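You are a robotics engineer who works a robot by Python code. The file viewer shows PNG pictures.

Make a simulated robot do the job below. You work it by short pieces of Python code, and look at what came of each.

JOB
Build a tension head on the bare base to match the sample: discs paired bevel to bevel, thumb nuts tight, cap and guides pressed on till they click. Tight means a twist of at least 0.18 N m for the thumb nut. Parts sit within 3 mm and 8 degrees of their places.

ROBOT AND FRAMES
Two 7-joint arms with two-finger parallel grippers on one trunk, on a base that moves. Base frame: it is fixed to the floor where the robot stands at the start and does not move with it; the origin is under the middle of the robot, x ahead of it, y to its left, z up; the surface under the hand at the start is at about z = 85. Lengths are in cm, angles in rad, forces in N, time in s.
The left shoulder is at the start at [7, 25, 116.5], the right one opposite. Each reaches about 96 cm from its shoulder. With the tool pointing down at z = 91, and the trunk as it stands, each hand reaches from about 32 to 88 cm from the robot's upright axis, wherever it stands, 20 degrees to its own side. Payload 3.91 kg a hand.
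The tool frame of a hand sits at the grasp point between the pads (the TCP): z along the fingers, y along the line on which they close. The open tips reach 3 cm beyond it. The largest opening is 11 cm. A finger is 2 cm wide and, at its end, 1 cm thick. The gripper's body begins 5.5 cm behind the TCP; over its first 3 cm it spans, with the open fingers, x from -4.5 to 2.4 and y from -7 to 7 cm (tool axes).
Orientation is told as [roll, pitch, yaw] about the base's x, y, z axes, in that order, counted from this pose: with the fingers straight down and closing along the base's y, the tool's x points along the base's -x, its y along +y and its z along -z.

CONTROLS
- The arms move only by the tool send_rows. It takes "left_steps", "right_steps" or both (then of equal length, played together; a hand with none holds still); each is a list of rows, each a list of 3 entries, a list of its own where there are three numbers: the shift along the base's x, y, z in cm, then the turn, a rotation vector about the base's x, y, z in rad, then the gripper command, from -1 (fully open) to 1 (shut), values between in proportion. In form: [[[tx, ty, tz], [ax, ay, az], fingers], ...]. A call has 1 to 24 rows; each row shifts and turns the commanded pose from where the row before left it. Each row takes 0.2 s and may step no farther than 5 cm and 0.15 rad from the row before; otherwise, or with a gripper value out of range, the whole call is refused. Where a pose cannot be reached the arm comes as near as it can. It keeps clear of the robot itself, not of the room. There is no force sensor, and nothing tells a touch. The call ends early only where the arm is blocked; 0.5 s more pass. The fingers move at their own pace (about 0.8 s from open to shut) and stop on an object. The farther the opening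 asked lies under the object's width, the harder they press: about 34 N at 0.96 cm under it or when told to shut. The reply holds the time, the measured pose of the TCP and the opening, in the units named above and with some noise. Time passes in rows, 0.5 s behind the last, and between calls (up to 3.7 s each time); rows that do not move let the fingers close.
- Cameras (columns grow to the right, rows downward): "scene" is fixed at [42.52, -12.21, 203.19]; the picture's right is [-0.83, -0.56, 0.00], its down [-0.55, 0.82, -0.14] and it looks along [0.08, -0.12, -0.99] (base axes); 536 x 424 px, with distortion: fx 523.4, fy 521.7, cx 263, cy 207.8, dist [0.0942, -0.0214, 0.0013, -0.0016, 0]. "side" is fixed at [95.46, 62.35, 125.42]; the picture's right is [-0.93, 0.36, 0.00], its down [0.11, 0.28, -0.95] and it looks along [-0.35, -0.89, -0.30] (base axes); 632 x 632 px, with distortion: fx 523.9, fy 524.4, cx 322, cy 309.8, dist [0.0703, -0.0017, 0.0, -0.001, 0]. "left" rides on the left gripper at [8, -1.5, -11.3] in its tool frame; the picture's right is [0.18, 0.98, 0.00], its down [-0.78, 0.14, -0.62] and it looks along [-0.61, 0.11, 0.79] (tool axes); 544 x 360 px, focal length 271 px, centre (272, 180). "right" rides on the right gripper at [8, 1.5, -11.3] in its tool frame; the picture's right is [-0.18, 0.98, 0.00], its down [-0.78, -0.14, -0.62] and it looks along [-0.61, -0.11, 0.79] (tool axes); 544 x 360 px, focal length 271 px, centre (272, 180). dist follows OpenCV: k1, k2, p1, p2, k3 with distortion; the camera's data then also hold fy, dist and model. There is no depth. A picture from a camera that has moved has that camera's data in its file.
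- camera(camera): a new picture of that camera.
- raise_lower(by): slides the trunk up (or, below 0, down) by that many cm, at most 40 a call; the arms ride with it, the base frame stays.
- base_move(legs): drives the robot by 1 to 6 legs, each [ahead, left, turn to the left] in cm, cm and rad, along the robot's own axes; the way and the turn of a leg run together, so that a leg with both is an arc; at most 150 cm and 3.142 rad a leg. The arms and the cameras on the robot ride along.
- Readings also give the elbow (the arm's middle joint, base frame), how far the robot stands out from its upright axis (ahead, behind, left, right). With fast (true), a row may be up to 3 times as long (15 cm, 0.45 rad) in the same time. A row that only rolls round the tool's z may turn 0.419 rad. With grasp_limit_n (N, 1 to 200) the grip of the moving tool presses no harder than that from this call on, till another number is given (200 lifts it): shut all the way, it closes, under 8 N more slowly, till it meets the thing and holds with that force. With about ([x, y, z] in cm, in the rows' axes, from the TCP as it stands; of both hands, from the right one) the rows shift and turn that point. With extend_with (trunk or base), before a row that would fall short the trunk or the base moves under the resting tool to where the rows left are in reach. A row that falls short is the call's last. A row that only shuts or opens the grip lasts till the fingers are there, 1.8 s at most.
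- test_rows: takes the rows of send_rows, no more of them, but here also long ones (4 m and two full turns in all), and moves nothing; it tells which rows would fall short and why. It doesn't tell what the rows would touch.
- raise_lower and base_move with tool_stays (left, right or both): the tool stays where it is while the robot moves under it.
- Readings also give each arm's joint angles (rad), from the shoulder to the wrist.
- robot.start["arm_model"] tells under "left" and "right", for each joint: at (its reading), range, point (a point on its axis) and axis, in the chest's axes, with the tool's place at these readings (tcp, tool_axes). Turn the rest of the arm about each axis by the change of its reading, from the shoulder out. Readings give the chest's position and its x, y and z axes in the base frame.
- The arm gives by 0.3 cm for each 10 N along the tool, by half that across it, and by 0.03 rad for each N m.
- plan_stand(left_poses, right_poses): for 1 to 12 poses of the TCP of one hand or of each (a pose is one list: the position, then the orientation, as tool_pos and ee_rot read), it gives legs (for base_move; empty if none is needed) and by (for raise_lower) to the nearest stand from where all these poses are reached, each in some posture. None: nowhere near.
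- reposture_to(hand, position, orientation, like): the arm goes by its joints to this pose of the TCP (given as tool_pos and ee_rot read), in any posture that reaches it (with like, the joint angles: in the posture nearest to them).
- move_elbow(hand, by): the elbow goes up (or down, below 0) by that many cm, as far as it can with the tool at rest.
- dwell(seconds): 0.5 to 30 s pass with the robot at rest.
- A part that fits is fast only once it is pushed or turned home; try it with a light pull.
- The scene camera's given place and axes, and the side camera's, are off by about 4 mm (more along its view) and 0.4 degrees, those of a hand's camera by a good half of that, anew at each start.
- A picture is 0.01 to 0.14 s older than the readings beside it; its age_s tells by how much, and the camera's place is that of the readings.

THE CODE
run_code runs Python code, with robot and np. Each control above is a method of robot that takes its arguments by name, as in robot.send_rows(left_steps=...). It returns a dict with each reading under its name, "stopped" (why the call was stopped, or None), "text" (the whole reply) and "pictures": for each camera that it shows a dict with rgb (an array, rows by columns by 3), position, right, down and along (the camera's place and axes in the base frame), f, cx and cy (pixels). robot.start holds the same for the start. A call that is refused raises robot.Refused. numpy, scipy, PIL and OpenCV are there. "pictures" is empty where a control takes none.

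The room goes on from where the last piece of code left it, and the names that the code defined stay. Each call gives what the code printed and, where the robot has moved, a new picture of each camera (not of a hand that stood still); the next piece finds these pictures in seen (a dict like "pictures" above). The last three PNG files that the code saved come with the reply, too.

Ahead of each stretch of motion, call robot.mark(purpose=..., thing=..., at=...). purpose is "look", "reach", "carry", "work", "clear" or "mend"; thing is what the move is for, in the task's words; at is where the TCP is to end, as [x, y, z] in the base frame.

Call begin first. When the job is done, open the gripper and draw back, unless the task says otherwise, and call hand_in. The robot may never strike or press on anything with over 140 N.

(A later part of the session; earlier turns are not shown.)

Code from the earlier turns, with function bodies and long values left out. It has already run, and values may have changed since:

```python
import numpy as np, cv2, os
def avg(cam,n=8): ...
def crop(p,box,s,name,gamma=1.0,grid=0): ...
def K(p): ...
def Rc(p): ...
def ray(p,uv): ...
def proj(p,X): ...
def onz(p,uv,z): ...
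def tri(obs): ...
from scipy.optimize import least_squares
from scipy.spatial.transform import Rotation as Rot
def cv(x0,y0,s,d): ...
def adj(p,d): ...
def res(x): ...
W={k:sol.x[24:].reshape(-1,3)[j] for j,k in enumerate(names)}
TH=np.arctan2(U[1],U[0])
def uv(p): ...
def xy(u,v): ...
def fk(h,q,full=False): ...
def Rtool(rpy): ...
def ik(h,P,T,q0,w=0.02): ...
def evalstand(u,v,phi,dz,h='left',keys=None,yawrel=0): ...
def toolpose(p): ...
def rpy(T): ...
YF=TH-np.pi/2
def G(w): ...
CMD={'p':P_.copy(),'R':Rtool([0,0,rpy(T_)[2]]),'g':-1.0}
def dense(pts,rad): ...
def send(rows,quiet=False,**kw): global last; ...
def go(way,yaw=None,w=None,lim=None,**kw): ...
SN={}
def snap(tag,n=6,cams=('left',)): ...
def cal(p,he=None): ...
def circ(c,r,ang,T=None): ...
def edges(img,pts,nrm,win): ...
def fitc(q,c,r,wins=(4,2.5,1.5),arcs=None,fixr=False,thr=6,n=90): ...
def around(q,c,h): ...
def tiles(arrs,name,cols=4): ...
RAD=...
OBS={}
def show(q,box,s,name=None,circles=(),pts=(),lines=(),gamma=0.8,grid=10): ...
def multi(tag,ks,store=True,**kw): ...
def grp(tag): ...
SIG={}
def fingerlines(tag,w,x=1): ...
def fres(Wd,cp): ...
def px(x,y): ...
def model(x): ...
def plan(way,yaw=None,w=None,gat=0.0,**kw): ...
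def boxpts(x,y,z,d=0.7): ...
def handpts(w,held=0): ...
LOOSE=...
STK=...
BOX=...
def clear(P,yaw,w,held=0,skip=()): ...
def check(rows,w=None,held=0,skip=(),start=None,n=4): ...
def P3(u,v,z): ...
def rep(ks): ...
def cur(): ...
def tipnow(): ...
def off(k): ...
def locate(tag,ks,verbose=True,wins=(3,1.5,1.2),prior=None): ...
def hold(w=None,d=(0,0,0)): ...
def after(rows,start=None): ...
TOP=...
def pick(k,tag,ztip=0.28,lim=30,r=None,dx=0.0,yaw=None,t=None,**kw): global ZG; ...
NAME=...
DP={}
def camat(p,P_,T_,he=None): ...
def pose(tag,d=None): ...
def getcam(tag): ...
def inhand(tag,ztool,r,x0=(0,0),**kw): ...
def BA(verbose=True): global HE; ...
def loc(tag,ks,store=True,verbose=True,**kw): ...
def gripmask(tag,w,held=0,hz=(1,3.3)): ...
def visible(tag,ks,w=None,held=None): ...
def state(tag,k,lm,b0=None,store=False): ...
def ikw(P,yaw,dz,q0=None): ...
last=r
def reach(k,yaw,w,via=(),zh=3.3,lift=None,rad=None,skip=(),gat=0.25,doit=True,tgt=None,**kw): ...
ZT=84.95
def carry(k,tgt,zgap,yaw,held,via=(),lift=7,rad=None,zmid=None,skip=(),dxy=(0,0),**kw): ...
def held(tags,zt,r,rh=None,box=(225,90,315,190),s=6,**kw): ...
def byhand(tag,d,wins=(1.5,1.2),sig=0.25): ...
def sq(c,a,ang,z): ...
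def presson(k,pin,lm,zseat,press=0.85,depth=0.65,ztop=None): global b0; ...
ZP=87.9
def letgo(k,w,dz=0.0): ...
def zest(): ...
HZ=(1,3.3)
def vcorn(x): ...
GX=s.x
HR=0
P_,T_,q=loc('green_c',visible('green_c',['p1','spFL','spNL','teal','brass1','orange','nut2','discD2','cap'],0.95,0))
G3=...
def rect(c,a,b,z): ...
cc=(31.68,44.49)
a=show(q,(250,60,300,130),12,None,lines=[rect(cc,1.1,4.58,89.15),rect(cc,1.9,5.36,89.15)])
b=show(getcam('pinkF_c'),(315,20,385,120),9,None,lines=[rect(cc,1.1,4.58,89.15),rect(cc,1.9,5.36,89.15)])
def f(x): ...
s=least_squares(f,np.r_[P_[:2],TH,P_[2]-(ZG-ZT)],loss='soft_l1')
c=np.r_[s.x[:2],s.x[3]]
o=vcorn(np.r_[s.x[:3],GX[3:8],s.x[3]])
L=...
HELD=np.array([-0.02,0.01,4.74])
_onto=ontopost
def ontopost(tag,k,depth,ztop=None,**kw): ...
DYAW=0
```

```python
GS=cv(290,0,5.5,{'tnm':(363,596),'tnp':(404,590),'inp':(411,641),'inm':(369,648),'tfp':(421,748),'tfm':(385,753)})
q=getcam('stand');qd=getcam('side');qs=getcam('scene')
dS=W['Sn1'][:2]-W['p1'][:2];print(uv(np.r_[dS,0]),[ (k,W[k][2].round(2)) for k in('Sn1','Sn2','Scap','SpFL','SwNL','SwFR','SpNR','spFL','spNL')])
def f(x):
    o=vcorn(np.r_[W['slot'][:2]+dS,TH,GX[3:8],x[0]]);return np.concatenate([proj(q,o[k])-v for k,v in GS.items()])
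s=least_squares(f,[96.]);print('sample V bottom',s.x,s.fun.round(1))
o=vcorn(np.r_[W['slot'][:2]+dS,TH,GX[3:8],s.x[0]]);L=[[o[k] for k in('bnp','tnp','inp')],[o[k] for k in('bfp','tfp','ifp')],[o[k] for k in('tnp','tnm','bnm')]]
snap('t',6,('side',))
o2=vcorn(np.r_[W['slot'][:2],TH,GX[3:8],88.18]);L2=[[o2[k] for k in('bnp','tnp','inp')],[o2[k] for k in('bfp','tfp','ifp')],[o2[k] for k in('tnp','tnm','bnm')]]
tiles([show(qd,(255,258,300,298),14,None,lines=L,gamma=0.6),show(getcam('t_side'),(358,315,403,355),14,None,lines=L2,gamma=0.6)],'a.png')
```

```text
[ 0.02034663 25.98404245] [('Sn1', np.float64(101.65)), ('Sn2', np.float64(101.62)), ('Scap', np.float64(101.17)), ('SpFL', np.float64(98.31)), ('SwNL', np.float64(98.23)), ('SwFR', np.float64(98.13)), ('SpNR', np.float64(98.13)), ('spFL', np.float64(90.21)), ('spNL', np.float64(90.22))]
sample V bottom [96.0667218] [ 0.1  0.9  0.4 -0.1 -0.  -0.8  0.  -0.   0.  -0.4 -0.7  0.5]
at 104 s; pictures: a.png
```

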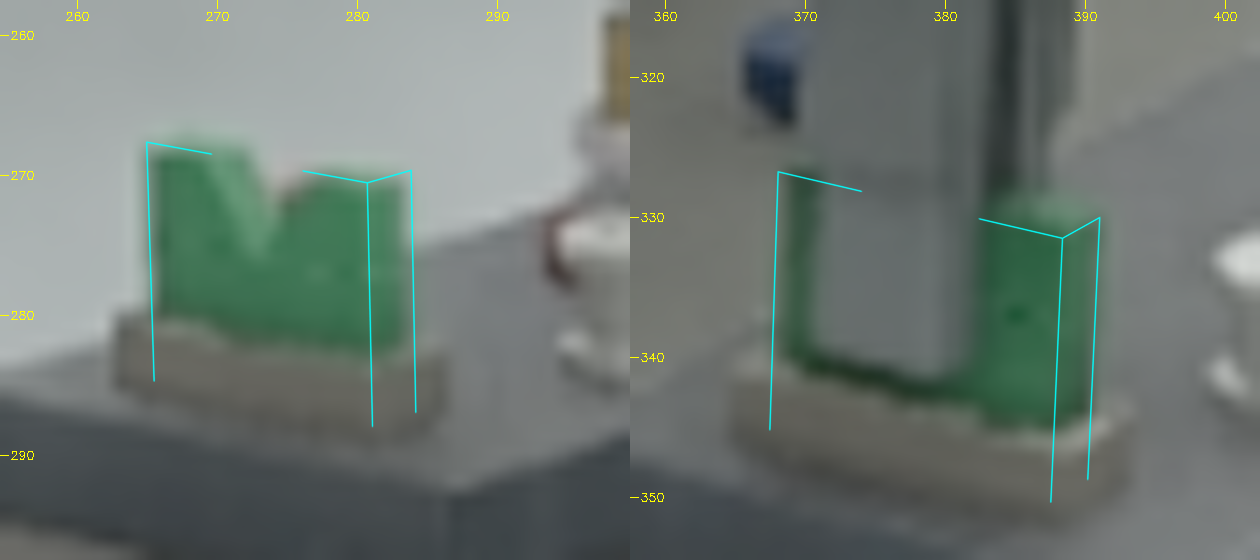

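```python
LM=['p1','spFL','spNL','teal','brass1','orange','nut2']
robot.mark(purpose='work',thing='press the green V guide home again',at=[*W['slot'][:2].round(1).tolist(),92.7])
b0=np.array([0,0,0.04]);ZP=87.95
up=[[[0,0,d],[0,0,0],1.0] for d in(0.35,0.55,0.4,0.1)]
dn=[[[0,0,-d],[0,0,0],1.0] for d in(0.1,0.3,0.3,0.3)]
send(up+dn);dz,b=state('t','slot',LM,b0)
if dz<0.15:
    go([CMD['p']+[0,0,87.87-b[2]-1.45]],acc=0.3,vmax=0.35);dz,b=state('t','slot',LM,b0)
    show(getcam('t'),(235,70,315,210),6,'a.png')
```

```text
t=105.9 n=8 P=[ 50.554 -20.494  93.291] err=[-0.037  0.314  0.002] rot=[-0.0011  0.0009 -0.0021] w=0.95 q=[1.204, 0.714, -1.824, 1.99, -2.051, 1.251, -1.279] chest=136.49 {"left joints allow a turn about the tool's z of": [1.92, -5.061]}
t vis-cmd [-0.009  0.177 -0.017] vis-read [ 0.0274 -0.1371 -0.0185 -0.0006 -0.0002 -0.0019] {'p1': [0.2, -0.3], 'spFL': [0.0, 0.3], 'spNL': [-0.1, 0.2], 'teal': [0.2, -0.1], 'brass1': [-0.1, 0.0], 'orange': [-0.1, 0.0], 'nut2': [-0.2, -0.0]}
  part off slot: [0.017 0.028] bottom z 88.533 sprung -0.057
t=107.6 n=8 P=[ 50.607 -20.639  92.606] err=[0.016 0.168 1.429] rot=[ 0.0006  0.0006 -0.0047] w=0.96 q=[1.19, 0.705, -1.826, 1.965, -2.054, 1.243, -1.292] chest=136.49 {"left joints allow a turn about the tool's z of": [1.92, -5.061]}
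t vis-cmd [0.002 0.166 1.394] vis-read [-0.015  -0.0015 -0.0349 -0.0003  0.0002 -0.0011] {'p1': [0.2, -0.4], 'spFL': [0.0, 0.4], 'spNL': [-0.2, 0.1], 'teal': [0.2, 0.0], 'brass1': [-0.1, -0.1], 'orange': [-0.0, -0.1], 'nut2': [-0.2, -0.0]}
  part off slot: [0.028 0.042] bottom z 87.831 sprung 1.354
at 108 s; pictures: scene, left, side, a.png
```

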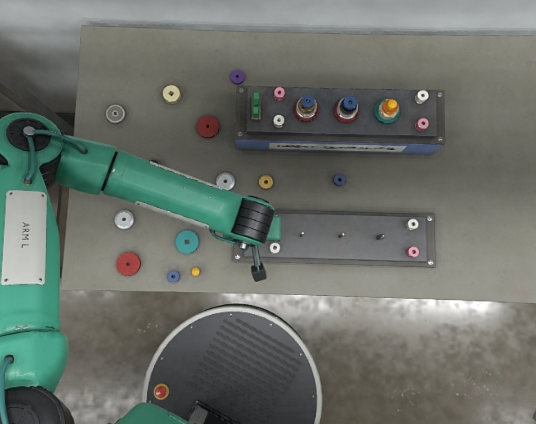

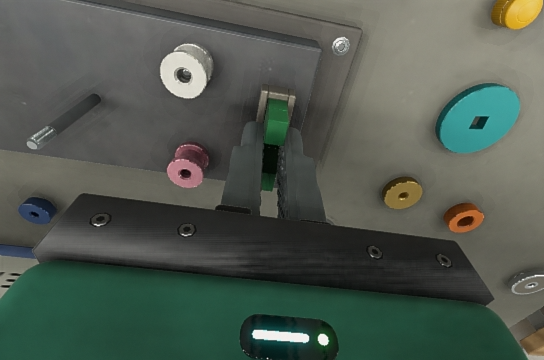

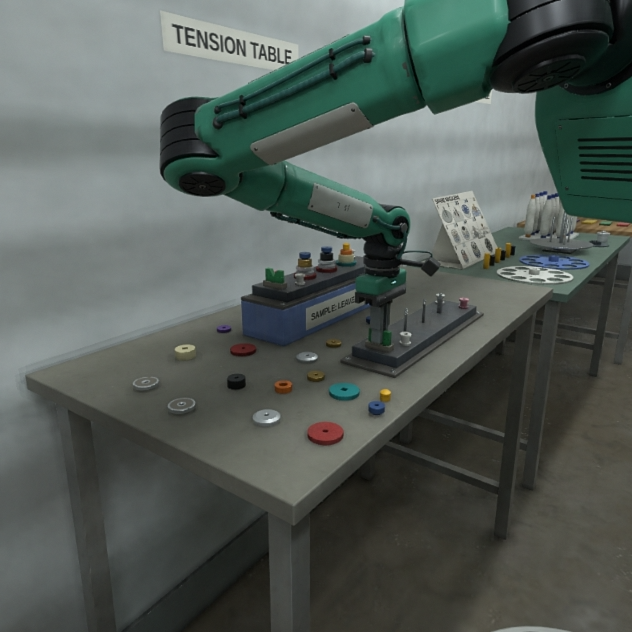

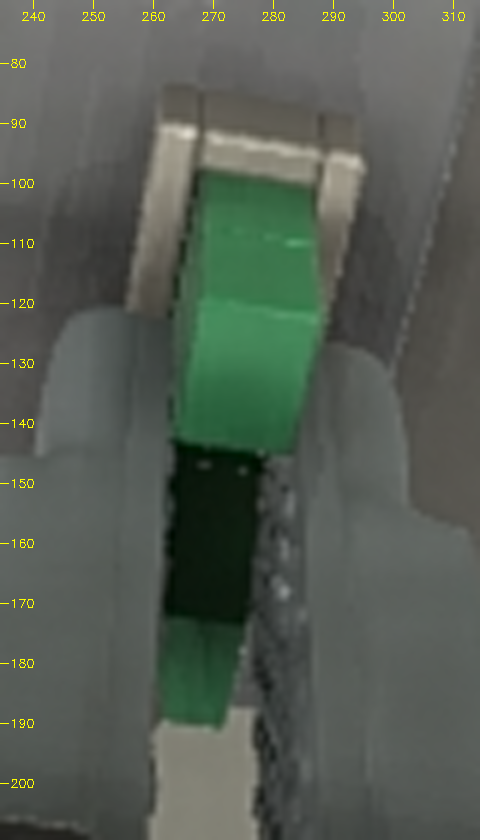

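```python
robot.mark(purpose='work',thing='light pull on the green V guide',at=[*W['slot'][:2].round(1).tolist(),92.8])
send([[[0,0,d],[0,0,0],1.0] for d in(0.35,0.45,0.35,0.2,0.12,0.06)]);dz2,b2=state('t','slot',LM,np.array([0,0,0.01]))
```

```text
t=109.0 n=6 P=[ 50.626 -20.637  92.85 ] err=[0.035 0.17  0.143] rot=[-0.0032 -0.0006 -0.0034] w=0.95 q=[1.194, 0.71, -1.824, 1.981, -2.061, 1.246, -1.281] chest=136.53 {"left joints allow a turn about the tool's z of": [1.92, -5.061]}
t vis-cmd [0.007 0.175 0.014] vis-read [-0.0284  0.0049 -0.1291  0.0009 -0.0009 -0.001 ] {'p1': [0.3, -0.4], 'spFL': [-0.2, 0.2], 'spNL': [-0.2, 0.2], 'teal': [0.2, -0.0], 'brass1': [-0.0, 0.1], 'orange': [0.0, -0.2], 'nut2': [-0.2, -0.1]}
  part off slot: [0.026 0.041] bottom z 87.981 sprung 0.004
at 109 s; pictures: scene, side
```

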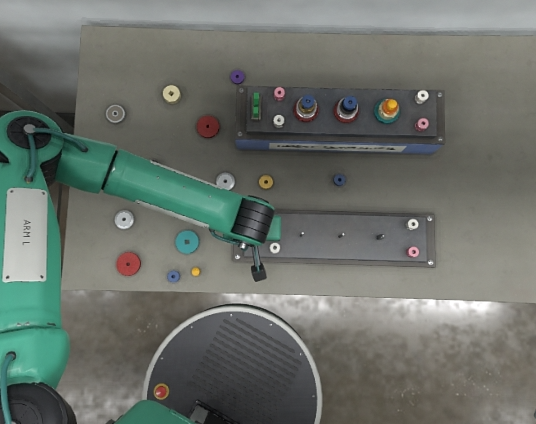

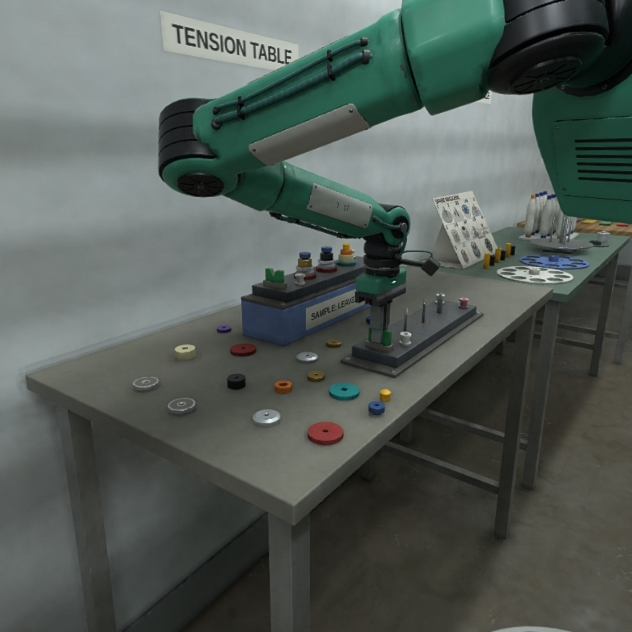

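```python
SN['v1']=SN['t'];DP['v1']=DP['t']
send([[[0,0,d],[0,0,0],1.0] for d in(0.08,0.08)]);dz2,b2=state('t','slot',LM,np.array([0,0,0.01]))
tiles([show(getcam('v1'),(245,75,305,150),9),show(getcam('t'),(245,75,305,150),9)],'a.png')
```

```text
t=109.8 n=2 P=[ 50.649 -20.571  92.828] err=[ 0.058  0.236 -0.038] rot=[-0.0012 -0.0013 -0.0051] w=0.95 q=[1.196, 0.712, -1.824, 1.983, -2.058, 1.25, -1.281] chest=136.54 {"left joints allow a turn about the tool's z of": [1.92, -5.061]}
t vis-cmd [0.022 0.183 0.002] vis-read [-0.0356 -0.0534  0.0406  0.0002  0.0006  0.0009] {'p1': [0.2, -0.2], 'spFL': [-0.1, 0.5], 'spNL': [-0.2, 0.2], 'teal': [0.2, 0.0], 'brass1': [-0.0, -0.0], 'orange': [0.0, -0.2], 'nut2': [-0.1, -0.0]}
  part off slot: [0.045 0.045] bottom z 88.129 sprung -0.008
at 110 s; pictures: scene, side, a.png
```

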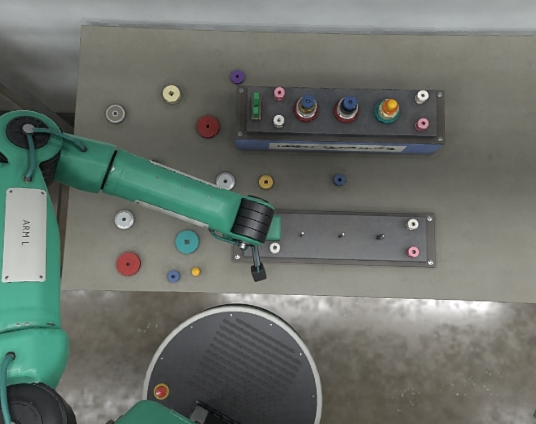

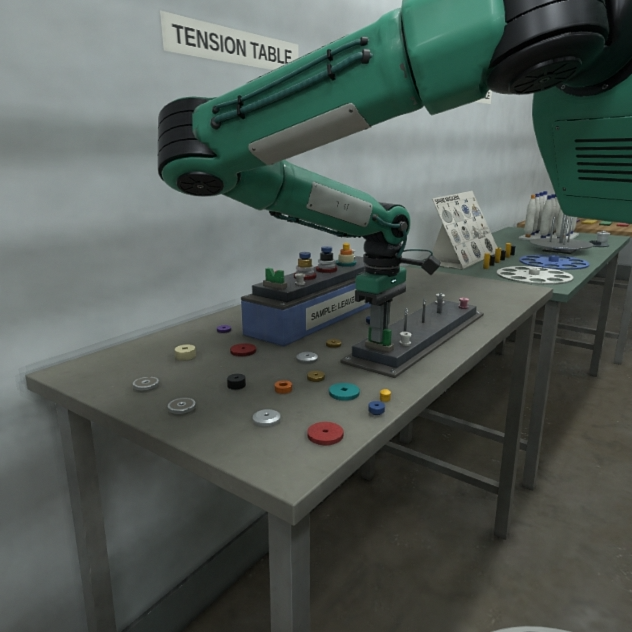

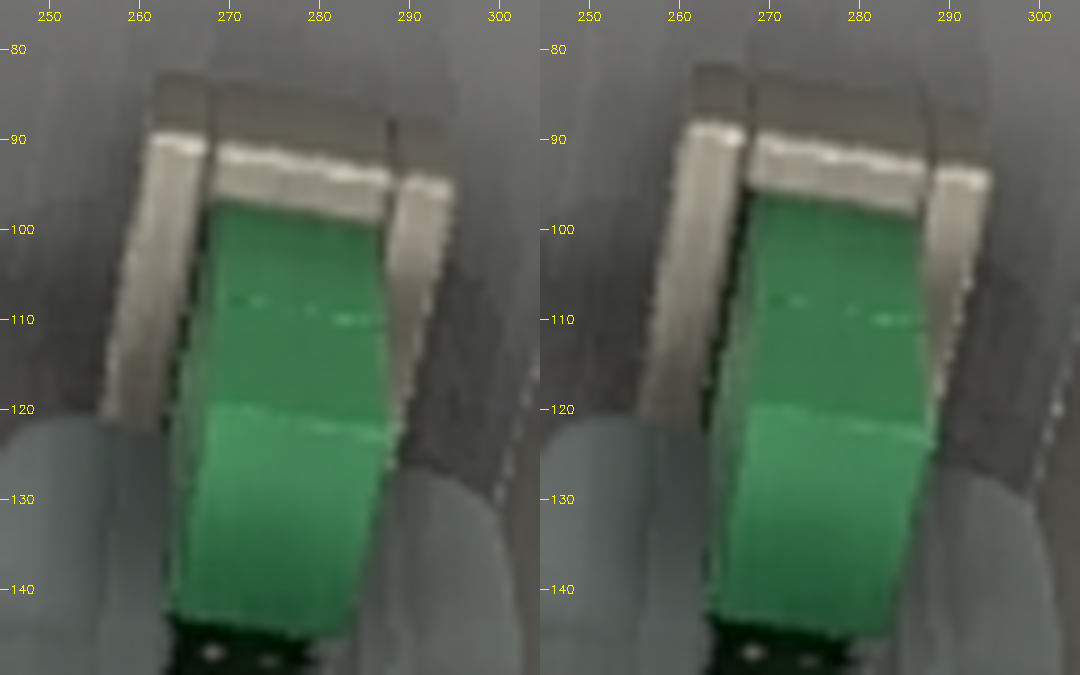

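```python
robot.mark(purpose='carry',thing='green V piece down in its slot',at=[*W['slot'][:2].round(1).tolist(),92.6])
send([[[0,0,-d],[0,0,0],1.0] for d in(0.2,0.15,0.08)]);dz2,b2=state('t','slot',LM,np.array([0,0,0.01]))
```

```text
t=110.6 n=3 P=[ 50.668 -20.546  92.52 ] err=[0.078 0.261 0.084] rot=[-0.001  -0.0015 -0.0041] w=0.95 q=[1.19, 0.71, -1.826, 1.977, -2.063, 1.244, -1.283] chest=136.55 {"left joints allow a turn about the tool's z of": [1.92, -5.061]}
t vis-cmd [0.024 0.189 0.141] vis-read [-0.0539 -0.0725  0.0575 -0.      0.0006  0.    ] {'p1': [0.2, -0.3], 'spFL': [-0.0, 0.4], 'spNL': [-0.2, 0.2], 'teal': [0.3, 0.0], 'brass1': [-0.1, -0.0], 'orange': [0.0, -0.2], 'nut2': [-0.2, -0.0]}
  part off slot: [0.05  0.043] bottom z 87.838 sprung 0.131
at 111 s; pictures: scene, side
```

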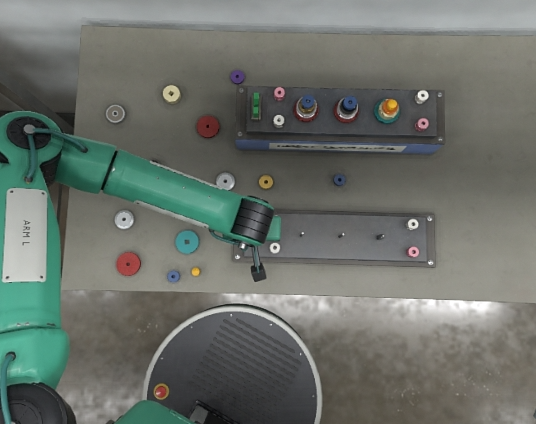

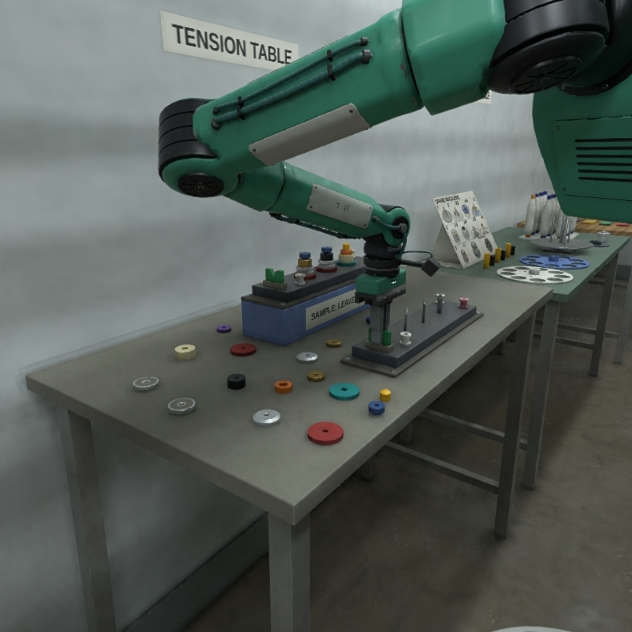

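```python
BOX['vguide']=(31.1,32.3,42.2,46.8,91.8)
BIAS=np.array([0.02,0.15,0.06])
letgo('green',2.8,0.12)
reach('red1',YF,8.0,via=[],lift=5.5,skip=['slot','plate','vguide'],gat=0.45,zh=2.5)
snap('t',8,('side',))
o2=vcorn(np.r_[W['slot'][:2],TH,GX[3:8],87.95]);L2=[[o2[k] for k in('bnp','tnp','inp')],[o2[k] for k in('bfp','tfp','ifp')],[o2[k] for k in('tnp','tnm','bnm')]]
tiles([show(qd,(255,258,300,298),14,None,lines=L,gamma=0.6),show(getcam('t_side'),(358,315,403,355),14,None,lines=L2,gamma=0.6)],'a.png')
```

```text
t=112.1 n=2 P=[ 50.629 -20.566  92.664] err=[0.039 0.242 0.107] rot=[-0.0004  0.0007  0.0059] w=2.86 q=[1.19, 0.709, -1.822, 1.976, -2.061, 1.246, -1.276] chest=136.54 {"left joints allow a turn about the tool's z of": [1.92, -5.061]}
clearance [('pinFL', 1.8), ('pinNL', 2.0), ('red1', 2.3), ('nut1', 4.1)]
every row is in reach
t=114.9 n=12 P=[69.986  0.346 90.772] err=[0.04  0.397 0.102] rot=[-0.0021  0.0069  0.0035] w=7.96 q=[1.018, 1.419, -2.009, 2.316, -2.412, 0.976, -1.484] chest=136.55 {"left joints allow a turn about the tool's z of": [1.571, -4.538]}
at 115 s; pictures: scene, left, side, a.png
```

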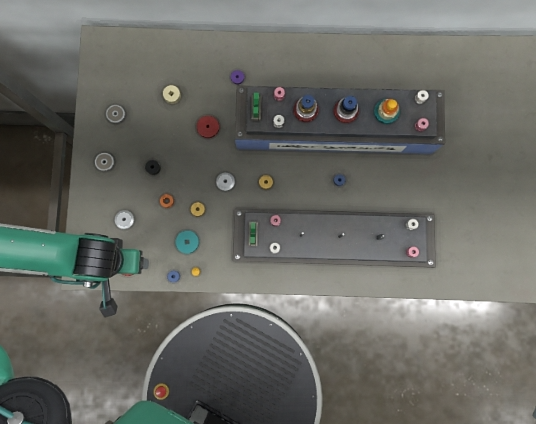

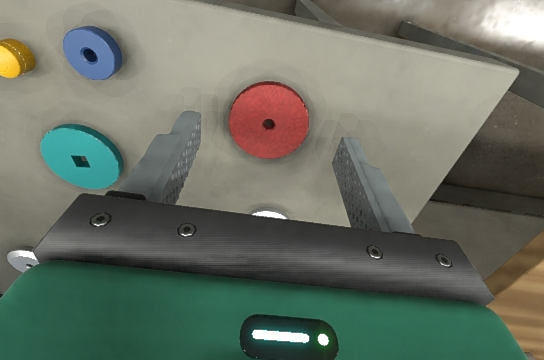

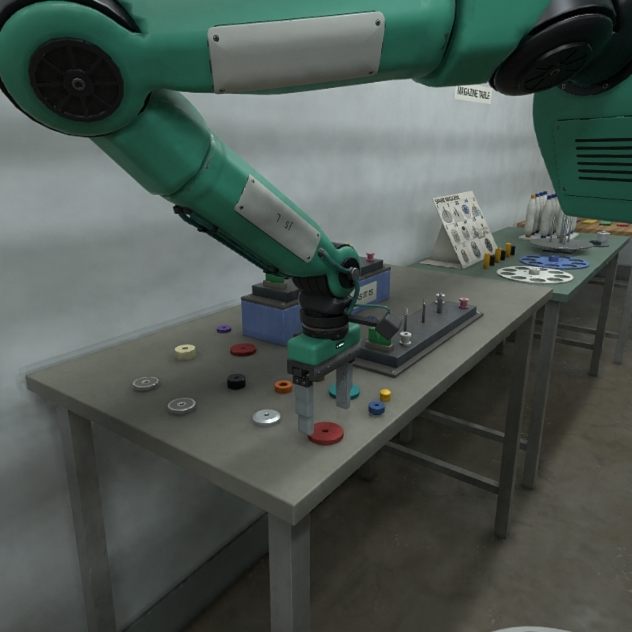

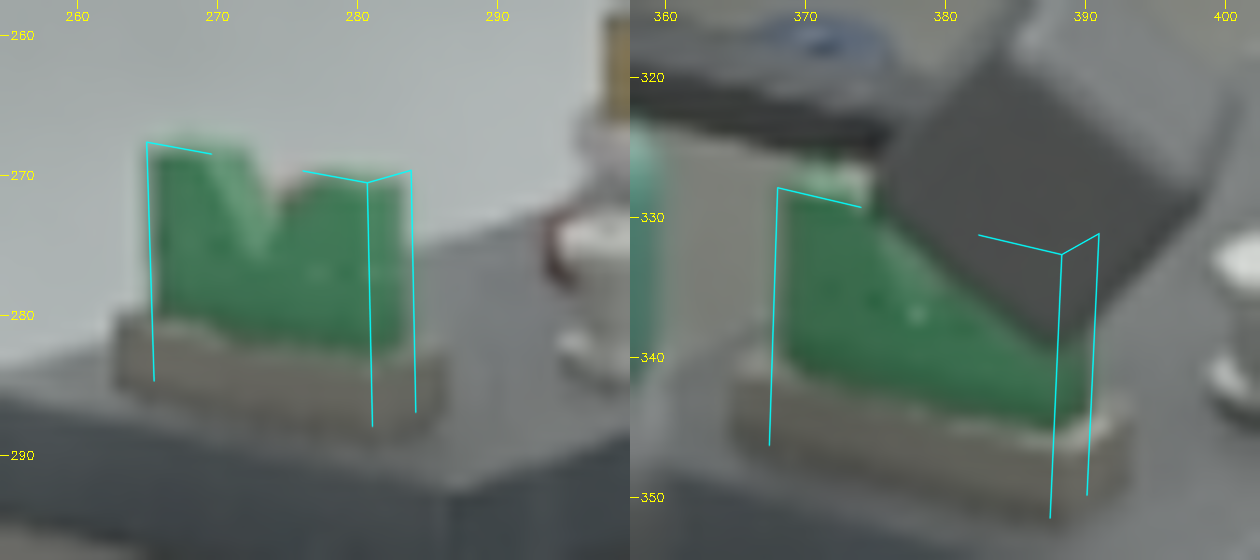

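```python
TABLE=lambda:[k for k in LOOSE if k not in('purple','green','discU1','discU2')]
ZT=84.96
def pick2(k,ztip=0.2,lim=25,**kw):
    global ZG,HELD,HR,HZ
    HR=0;tag=k+'_h';ks=visible(tag,TABLE(),last['left_width'],0)
    if k not in ks: print('target not fully visible')
    P_,T_,q=loc(tag,ks,store=False)
    z=0.5*P_[2]+0.5*zest()
    g=T_.T@(W[k]-P_);f=inhand(tag,z-ZT-TOP[k],RAD[k],g[:2],wins=(2.5,1.5));print(k,'in tool',f['t'].round(3),'r',round(f['r'],3),'z',round(z,3),round(zest(),3))
    bz=z-CMD['p'][2]
    t=f['t'].copy();t[1]-=kw.pop('dy',0)
    w=pick(k,tag,ztip=ztip+(zest()-z),lim=lim,t=t,**kw)
    ZG=0.5*ZG+0.5*(CMD['p'][2]+bz);HELD=np.array([0,0,ZG-ZT]);HR=RAD[k];HZ=(HELD[2]-TOP[k],HELD[2]);print('ZG',ZG,'w',w)
    return w
w=pick2('red1')
if 4.8<w<5.3 and carry('red1','p1',1.8,YF,2.6,lift=6,zmid=100.5,via=[P3(40,42.5,100)],rad=[4,10,3]):
    o=held(['red1_g','red1_c'],HELD[2]-0.8,2.6,0.36,box=(210,85,330,200),s=5)
```

```text
red1_h vis-cmd [0.079 0.274 0.175] vis-read [ 0.0382 -0.1231  0.0731 -0.0002 -0.0001 -0.0002] {'nut1': [-0.0, -0.0], 'red1': [-0.0, 0.1]}
red1 in tool [-0.088 -0.108  5.054] r 2.587 z 90.814 90.783
t=117.6 n=7 P=[69.746  0.031 88.215] err=[-0.155  0.213  0.199] rot=[-0.0015  0.0054  0.0026] w=5.09 q=[1.049, 1.358, -2.093, 2.26, -2.456, 0.935, -1.426] chest=136.25 {"left joints allow a turn about the tool's z of": [1.745, -4.538]}
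ZG 88.16584368223963 w 5.09
clearance [('p1', 2.7), ('nut1', 4.4), ('p2', 4.8), ('vguide', 4.9)]
15 every row is in reach
t=120.9 n=15 P=[ 41.716 -26.241  98.54 ] err=[0.031 0.168 0.224] rot=[0.0025 0.0055 0.003 ] w=5.09 q=[1.297, 0.476, -1.745, 1.841, -1.892, 1.353, -1.246] chest=136.38 {"left joints allow a turn about the tool's z of": [1.745, -4.712]}
red1_g [(array([-0.022,  0.001,  2.406]), np.float64(2.594), np.float64(0.16)), (array([ 0.028, -0.014,  2.406]), np.float64(0.369), np.float64(0.1))]
red1_c [(array([-0.019, -0.002,  2.406]), np.float64(2.586), np.float64(0.13)), (array([ 0.006, -0.007,  2.406]), np.float64(0.351), np.float64(0.12))]
at 121 s; pictures: scene, left, side, a.png
```

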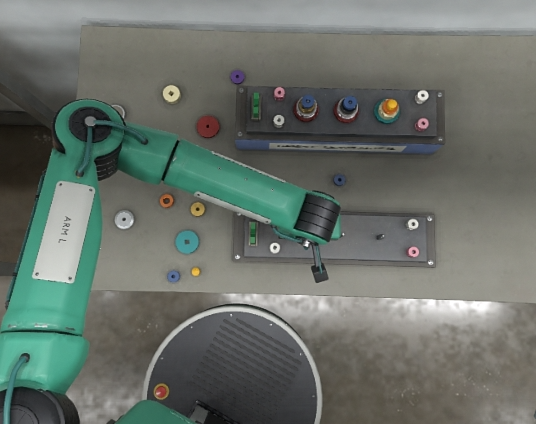

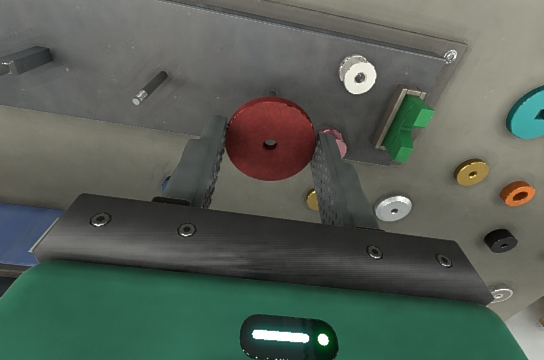

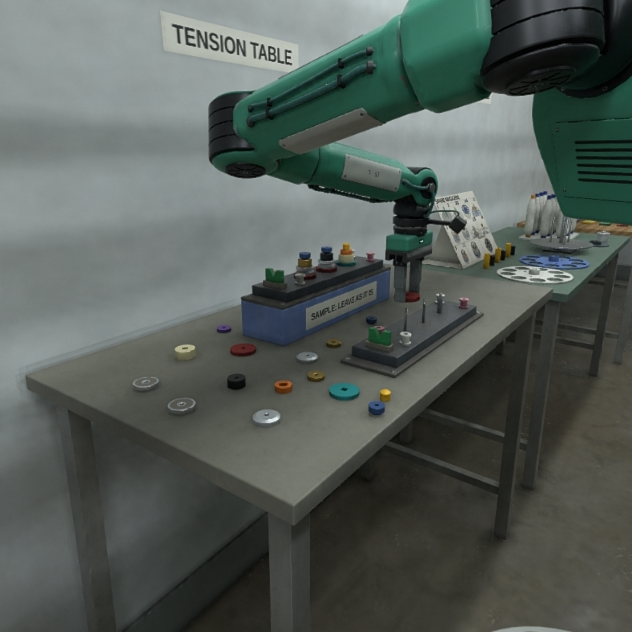

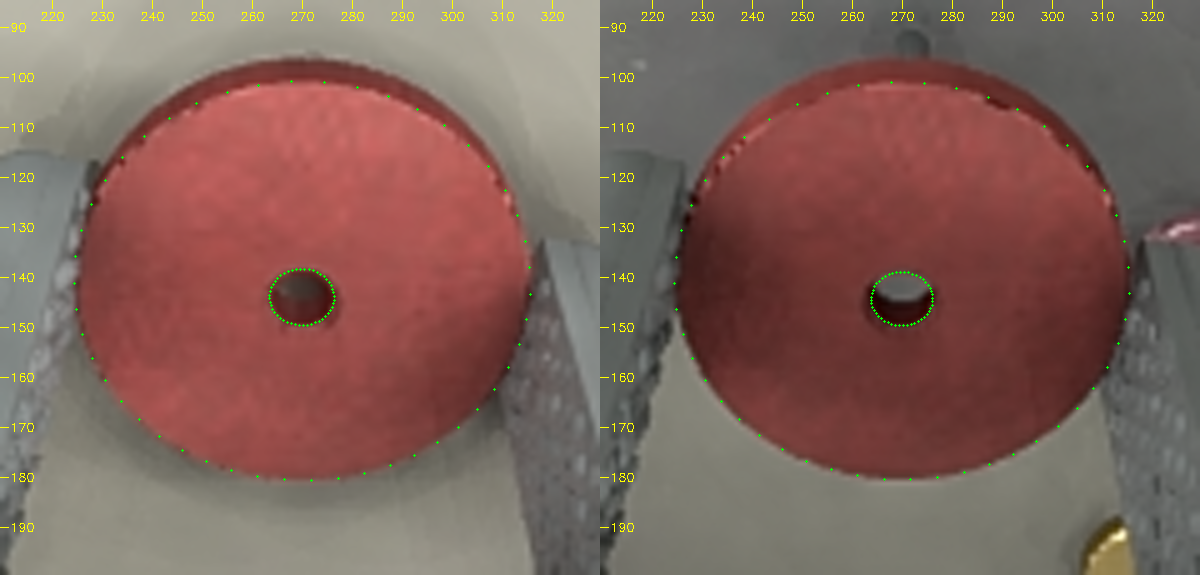

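```python
BASELM=['p1','p2','p3','spFL','spNL','spFR','spNR']
def LMS(post): return [k for k in BASELM if k!=post]+TABLE()
def thread(k,post,zseat,depth=0.7,store=True,ztop=None):
    global b0
    tag=k+'_c';P_,T_,q=loc(tag,visible(tag,LMS(post)),store=store)
    robot.mark(purpose='carry',thing=NAME[k]+' down its post',at=[*W[post][:2].round(1).tolist(),round(zseat+HELD[2],1)])
    rows,b0=ontopost(tag,post,depth,ztop)
    send(rows);dz,b=state('t',post,LMS(post),b0)
    if dz>0.22: print('NOT ON');return False
    d=W[post]-b;d[2]=zseat-b[2]-0.04;d[:2]*=0.5
    go([CMD['p']+d],acc=0.4,vmax=0.9);dz,b=state('t',post,LMS(post),b0)
    return dz<0.3
HELD[:2]=[-0.01,0];ZP=87.93
ok=thread('red1','p1',ZP);print(ok)
show(getcam('t'),(210,85,330,200),5,'a.png')
```

```text
red1_c vis-cmd [-0.066  0.102  0.14 ] vis-read [-0.0969 -0.0667 -0.0835 -0.0009  0.0015 -0.0009] {'p2': [-0.0, -0.1], 'spNL': [0.0, 0.1], 'black': [0.1, -0.0], 'orange': [-0.1, -0.2], 'brass1': [-0.1, 0.1]}
shift [0.096 0.013] -1.88
t=122.8 n=8 P=[ 41.772 -26.25   95.763] err=[-0.001  0.119  0.027] rot=[0.002  0.005  0.0012] w=5.09 q=[1.26, 0.469, -1.766, 1.806, -1.927, 1.319, -1.26] chest=136.37 {"left joints allow a turn about the tool's z of": [1.745, -4.887]}
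t vis-cmd [-0.023  0.06   0.099] vis-read [-0.0227 -0.0595  0.0724 -0.0003  0.0008 -0.    ] {'p2': [-0.1, -0.1], 'spNL': [0.1, 0.2], 'black': [0.2, -0.1], 'brass1': [-0.2, 0.0]}
  part off p1: [0.015 0.059] bottom z 92.629 sprung -0.041
t=124.8 n=8 P=[ 41.648 -26.317  91.279] err=[-0.103  0.031  0.283] rot=[0.0022 0.0043 0.0026] w=5.09 q=[1.196, 0.447, -1.799, 1.731, -1.984, 1.258, -1.278] chest=136.33 {"left joints allow a turn about the tool's z of": [1.745, -4.887]}
t vis-cmd [-0.184  0.101  0.432] vis-read [-0.0805  0.0703  0.1495  0.      0.0052 -0.0019] {'p2': [-0.1, -0.1], 'spNL': [0.2, 0.5], 'brass1': [-0.1, -0.4]}
  part off p1: [-0.117 -0.097] bottom z 88.223 sprung 0.292
True
at 125 s; pictures: scene, left, side, a.png
```

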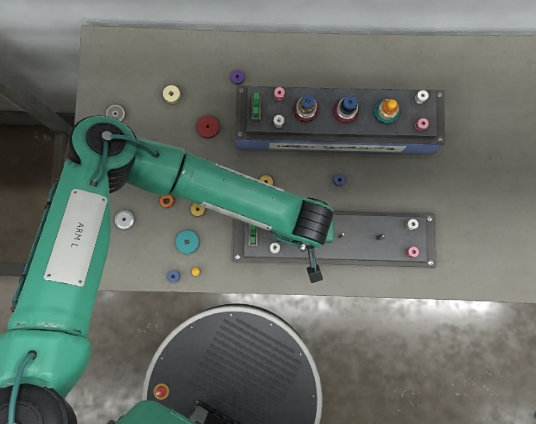

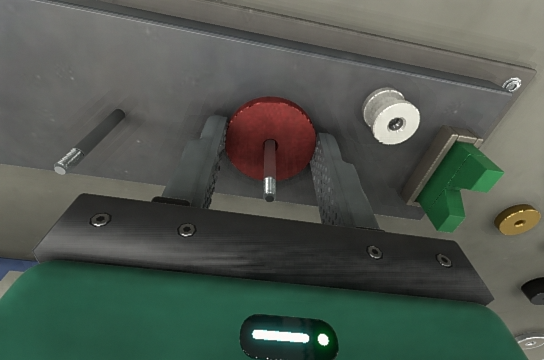

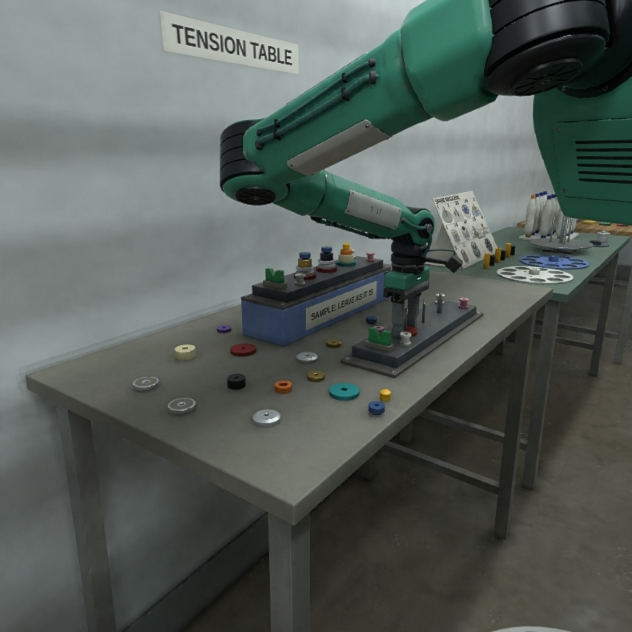

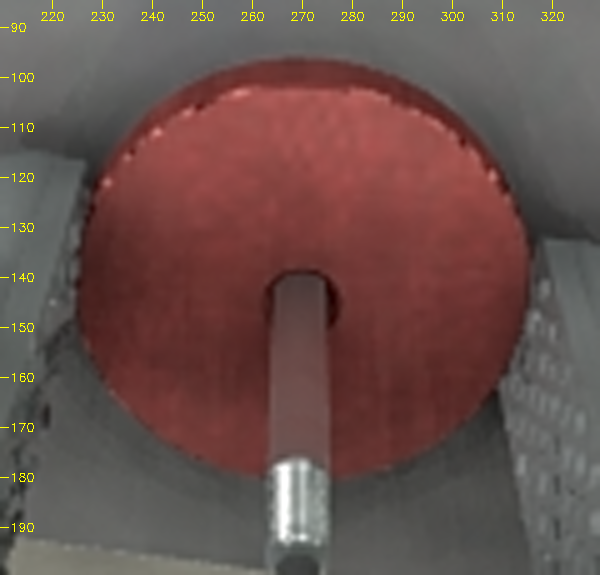

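```python
SN['red1_s']=SN['t'];DP.pop('red1_s',None);HR=0
T=multi('red1_s',['p1','p2','spNL','brass1'],store=False,wins=(4,2,1.2));tiles(T,'a.png')
STK['p1']=(2.6,88.8);STK['p1t']=(0.3,93.5);W['p1t']=W['p1'].copy();ZP=88.0
BIAS=np.array([0.0,0.13,0.1])
letgo('red1',6.6)
reach('discU2',YF,7.0,via=[],lift=7.5,skip=['p1','plate'],gat=0.45,zh=2.5)
```

```text
red1_s p1 [-0.05  -0.073] r 0.249 rms 0.5 90 [269.45 197.1 ]
red1_s p2 [0.139 0.37 ] r 0.45 rms 0.43 67 [ 71.4  164.82]
red1_s spNL [-0.046 -0.055] r 1.11 rms 0.13 90 [395.73 124.3 ]
red1_s brass1 [ 0.106 -0.049] r 1.628 rms 0.15 90 [519.04 222.36]
t=125.4 n=1 P=[ 41.748 -26.303  91.087] err=[-0.003  0.045  0.09 ] rot=[0.0018 0.0045 0.0053] w=6.58 q=[1.196, 0.445, -1.799, 1.73, -1.984, 1.258, -1.278] chest=136.28 {"left joints allow a turn about the tool's z of": [1.745, -4.887]}
clearance [('pinFL', 0.6), ('pinNL', 0.9), ('p1t', 1.3), ('discU2', 2.2)]
every row is in reach
at 125 s; pictures: scene, left, side, a.png
```

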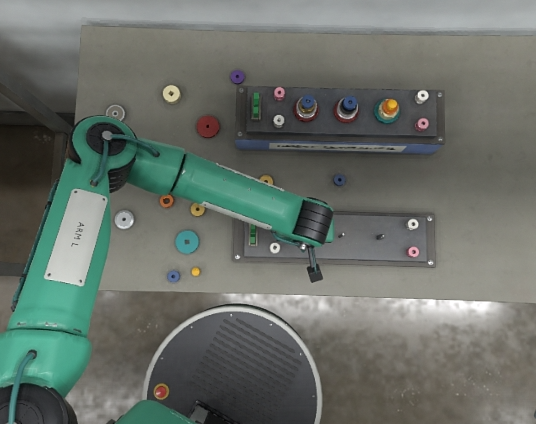

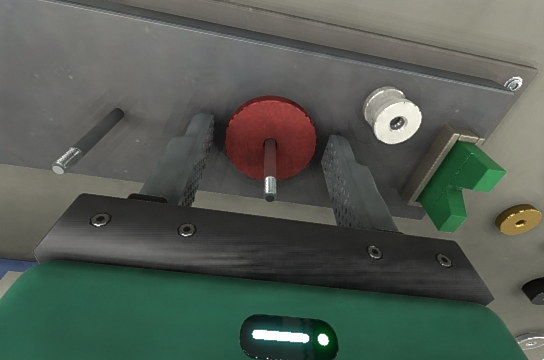

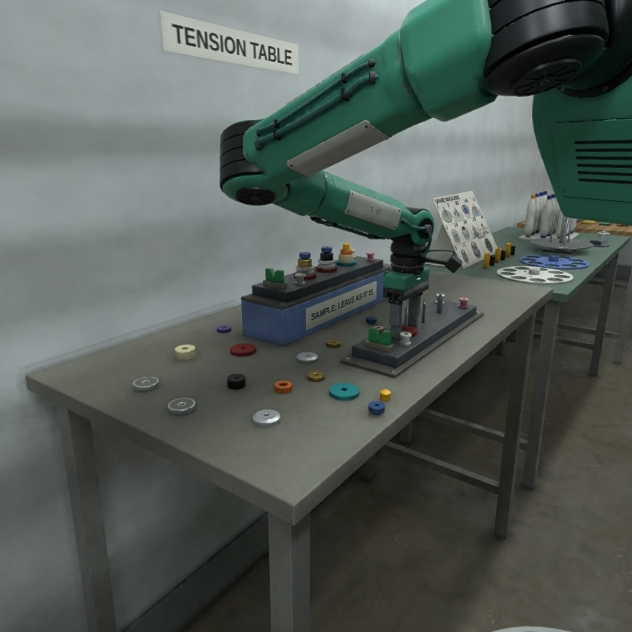

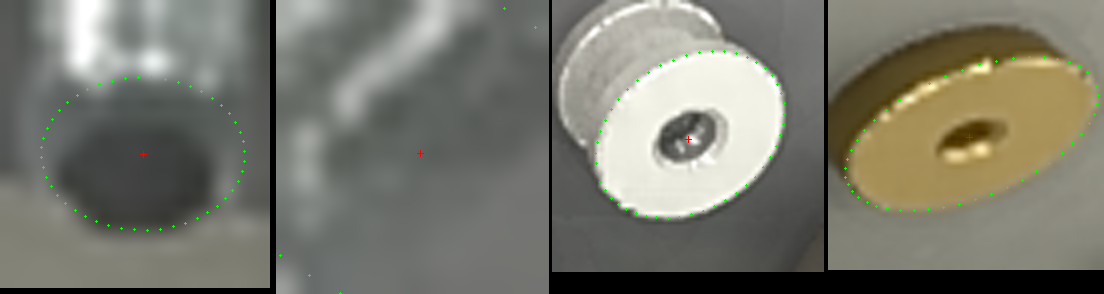

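```python
def locate(tag,ks,verbose=True,wins=(3,1.5,1.2),prior=None):
    p=SN[tag];P0,T0=toolpose(p) if prior is None else prior
    P_,T_=P0,T0;big=[k for k in ks if RAD[k]>0.45]
    for it in range(2):
        q=camat(p,P_,T_);ob={}
        for k in (big if (it==0 and len(big)>=1) else ks):
            x=proj(q,W[k])
            if 6<x[0]<538 and 6<x[1]<300:
                try:
                    f=fitc(q,W[k],RAD[k],wins=(4,)+wins if it==0 else wins[1:])
                    if abs(f['r']/RAD[k]-1)<(0.06 if RAD[k]>0.6 else 0.15) and f['rms']<(0.35 if RAD[k]>0.6 else 0.2): ob[k]=f['px']
                except Exception as ex: pass
        def f(x):
            T=Rot.from_rotvec(x[3:]).as_matrix()@T0;q=camat(p,P0+x[:3],T)
            return np.r_[np.concatenate([(proj(q,W[k])-v)/0.3 for k,v in ob.items()]+[[]]),x[:3]/0.08,x[3:]/0.0015]
        s=least_squares(f,np.zeros(6),loss='soft_l1',x_scale=[1,1,1,.02,.02,.02]);P_=P0+s.x[:3];T_=Rot.from_rotvec(s.x[3:]).as_matrix()@T0
    if verbose: print(tag,'vis-cmd',(P_-CMD['p']).round(3),'vis-read',s.x.round(3),{k:(s.fun[2*i:2*i+2]*0.3).round(1).tolist() for i,k in enumerate(ob)})
    return P_,T_,ob,camat(p,P_,T_)
def reach(k,yaw,w,via=(),zh=2.5,lift=None,rad=None,skip=(),gat=0.45,tgt=None,cmin=0.7,**kw):
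    h=np.r_[(W[k] if tgt is None else tgt)[:2],ZT+3.28+zh]-BIAS
    way=([CMD['p']+[0,0,lift]] if lift else [])+list(via)+[h+[0,0,4],h]
    rad=rad or ([min(3.5,lift*0.6)] if lift else [])+[12]*len(via)+[4]
    rows,e=plan(way,yaw,w,gat=gat,rad=rad,**kw)
    c=check(rows,skip=skip)
    t=robot.test_rows(left_steps=rows[:24]);print(len(rows),t['text'][:300])
    if c>cmin and 'every row is in reach' in t['text']:
        robot.mark(purpose='reach',thing=NAME[k],at=[*W[k][:2].round(1).tolist(),88.2])
        send(rows);snap(k+'_h');DP.pop(k+'_h',None);return True
    return False
snap('red1_r');DP.pop('red1_r',None);P_,T_,q=loc('red1_r',['spNL','brass1'],store=False)
f=fitc(q,np.r_[W['p1'][:2],88.8],2.6,arcs=[(200,340)],fixr=True);print(uv(f['c']-W['p1']))
reach('discU2',YF,7.0,lift=8.5,skip=['p1','plate','pinFL','pinNL'])
q=getcam('discU2_h');show(q,(215,70,325,180),8,'a.png')
```

```text
red1_r vis-cmd [0.063 0.011 0.107] vis-read [ 0.066 -0.035  0.017 -0.     0.    -0.001] {'spNL': [0.1, 0.0], 'brass1': [-0.1, 0.1]}
[0.05403174 0.05119741]
clearance [('discU2', 2.2), ('p1t', 2.2), ('p2', 2.9), ('vguide', 3.2)]
11 every row is in reach
t=128.2 n=11 P=[ 62.834 -27.328  90.652] err=[0.039 0.107 0.012] rot=[0.0022 0.0051 0.0047] w=6.97 q=[1.206, 0.857, -1.799, 1.744, -1.922, 1.131, -1.674] chest=136.41 {"left joints allow a turn about the tool's z of": [1.396, -4.887]}
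at 128 s; pictures: scene, left, side, a.png
```

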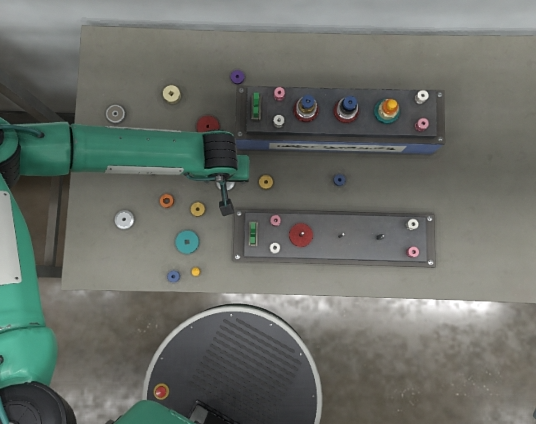

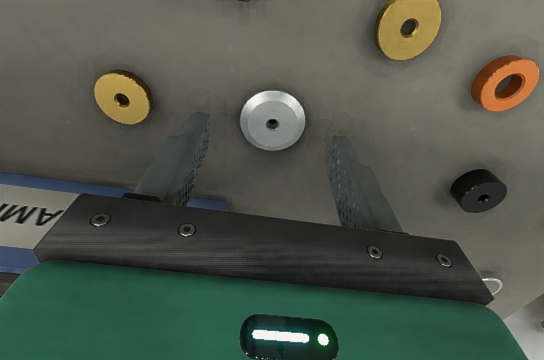

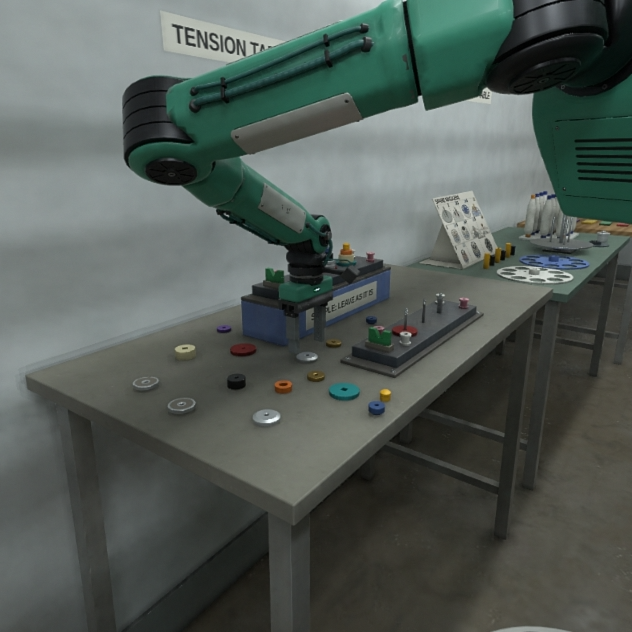

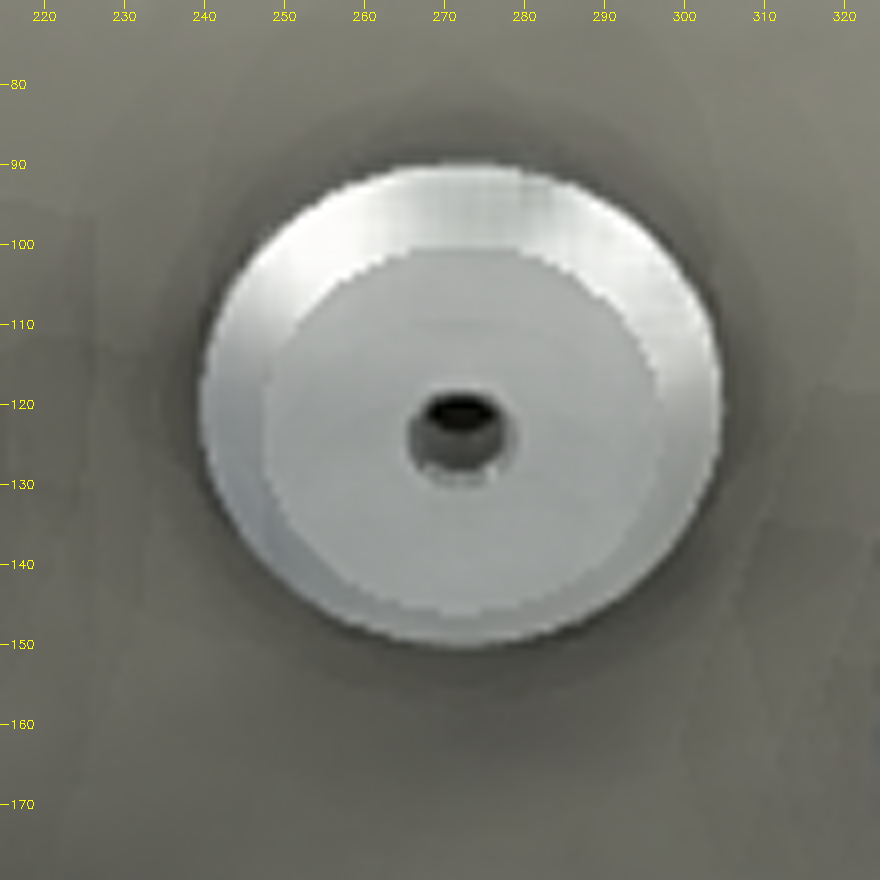

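```python
HR=0;P_,T_,q=loc('discU2_h',visible('discU2_h',TABLE(),7,0))
ft=fitc(q,np.r_[W['discU2'][:2],ZT+0.9],1.65,wins=(2.5,1.5,1.2),thr=2);print(ft['c'],ft['r'],ft['rms'])
for z in(0.2,0.3,0.4,0.5,0.6):
    f=fitc(q,np.r_[ft['c'][:2],ZT+z],2.2,wins=(2.5,1.5));print(z,uv(f['c']-ft['c']).round(3),round(f['r'],3),round(f['rms'],2))
show(q,(225,80,320,160),9,'a.png',[(ft['c'],ft['r']),(np.r_[ft['c'][:2],ZT],2.2),(np.r_[ft['c'][:2],ZT+0.4],2.2)],gamma=0.5)
tiles([show(qd,(246,402,286,432),18,None,gamma=0.7),show(qd,(162,390,202,420),18,None,gamma=0.7)],'b.png')
```

```text
discU2_h vis-cmd [-0.028 -0.016  0.037] vis-read [-0.067 -0.123  0.025  0.    -0.001 -0.001] {'black': [-0.0, 0.1], 'brass2': [-0.0, -0.2], 'orange': [0.2, -0.0], 'brass1': [-0.2, 0.2]}
[ 62.82711843 -27.29885233  85.86      ] 1.5998534601444572 0.1536136302072058
0.2 [0.031 0.184] 2.161 0.08
0.3 [0.022 0.137] 2.148 0.09
0.4 [0.012 0.089] 2.135 0.08
0.5 [0.003 0.042] 2.122 0.08
0.6 [-0.006 -0.005] 2.109 0.08
at 128 s; pictures: a.png, b.png
```

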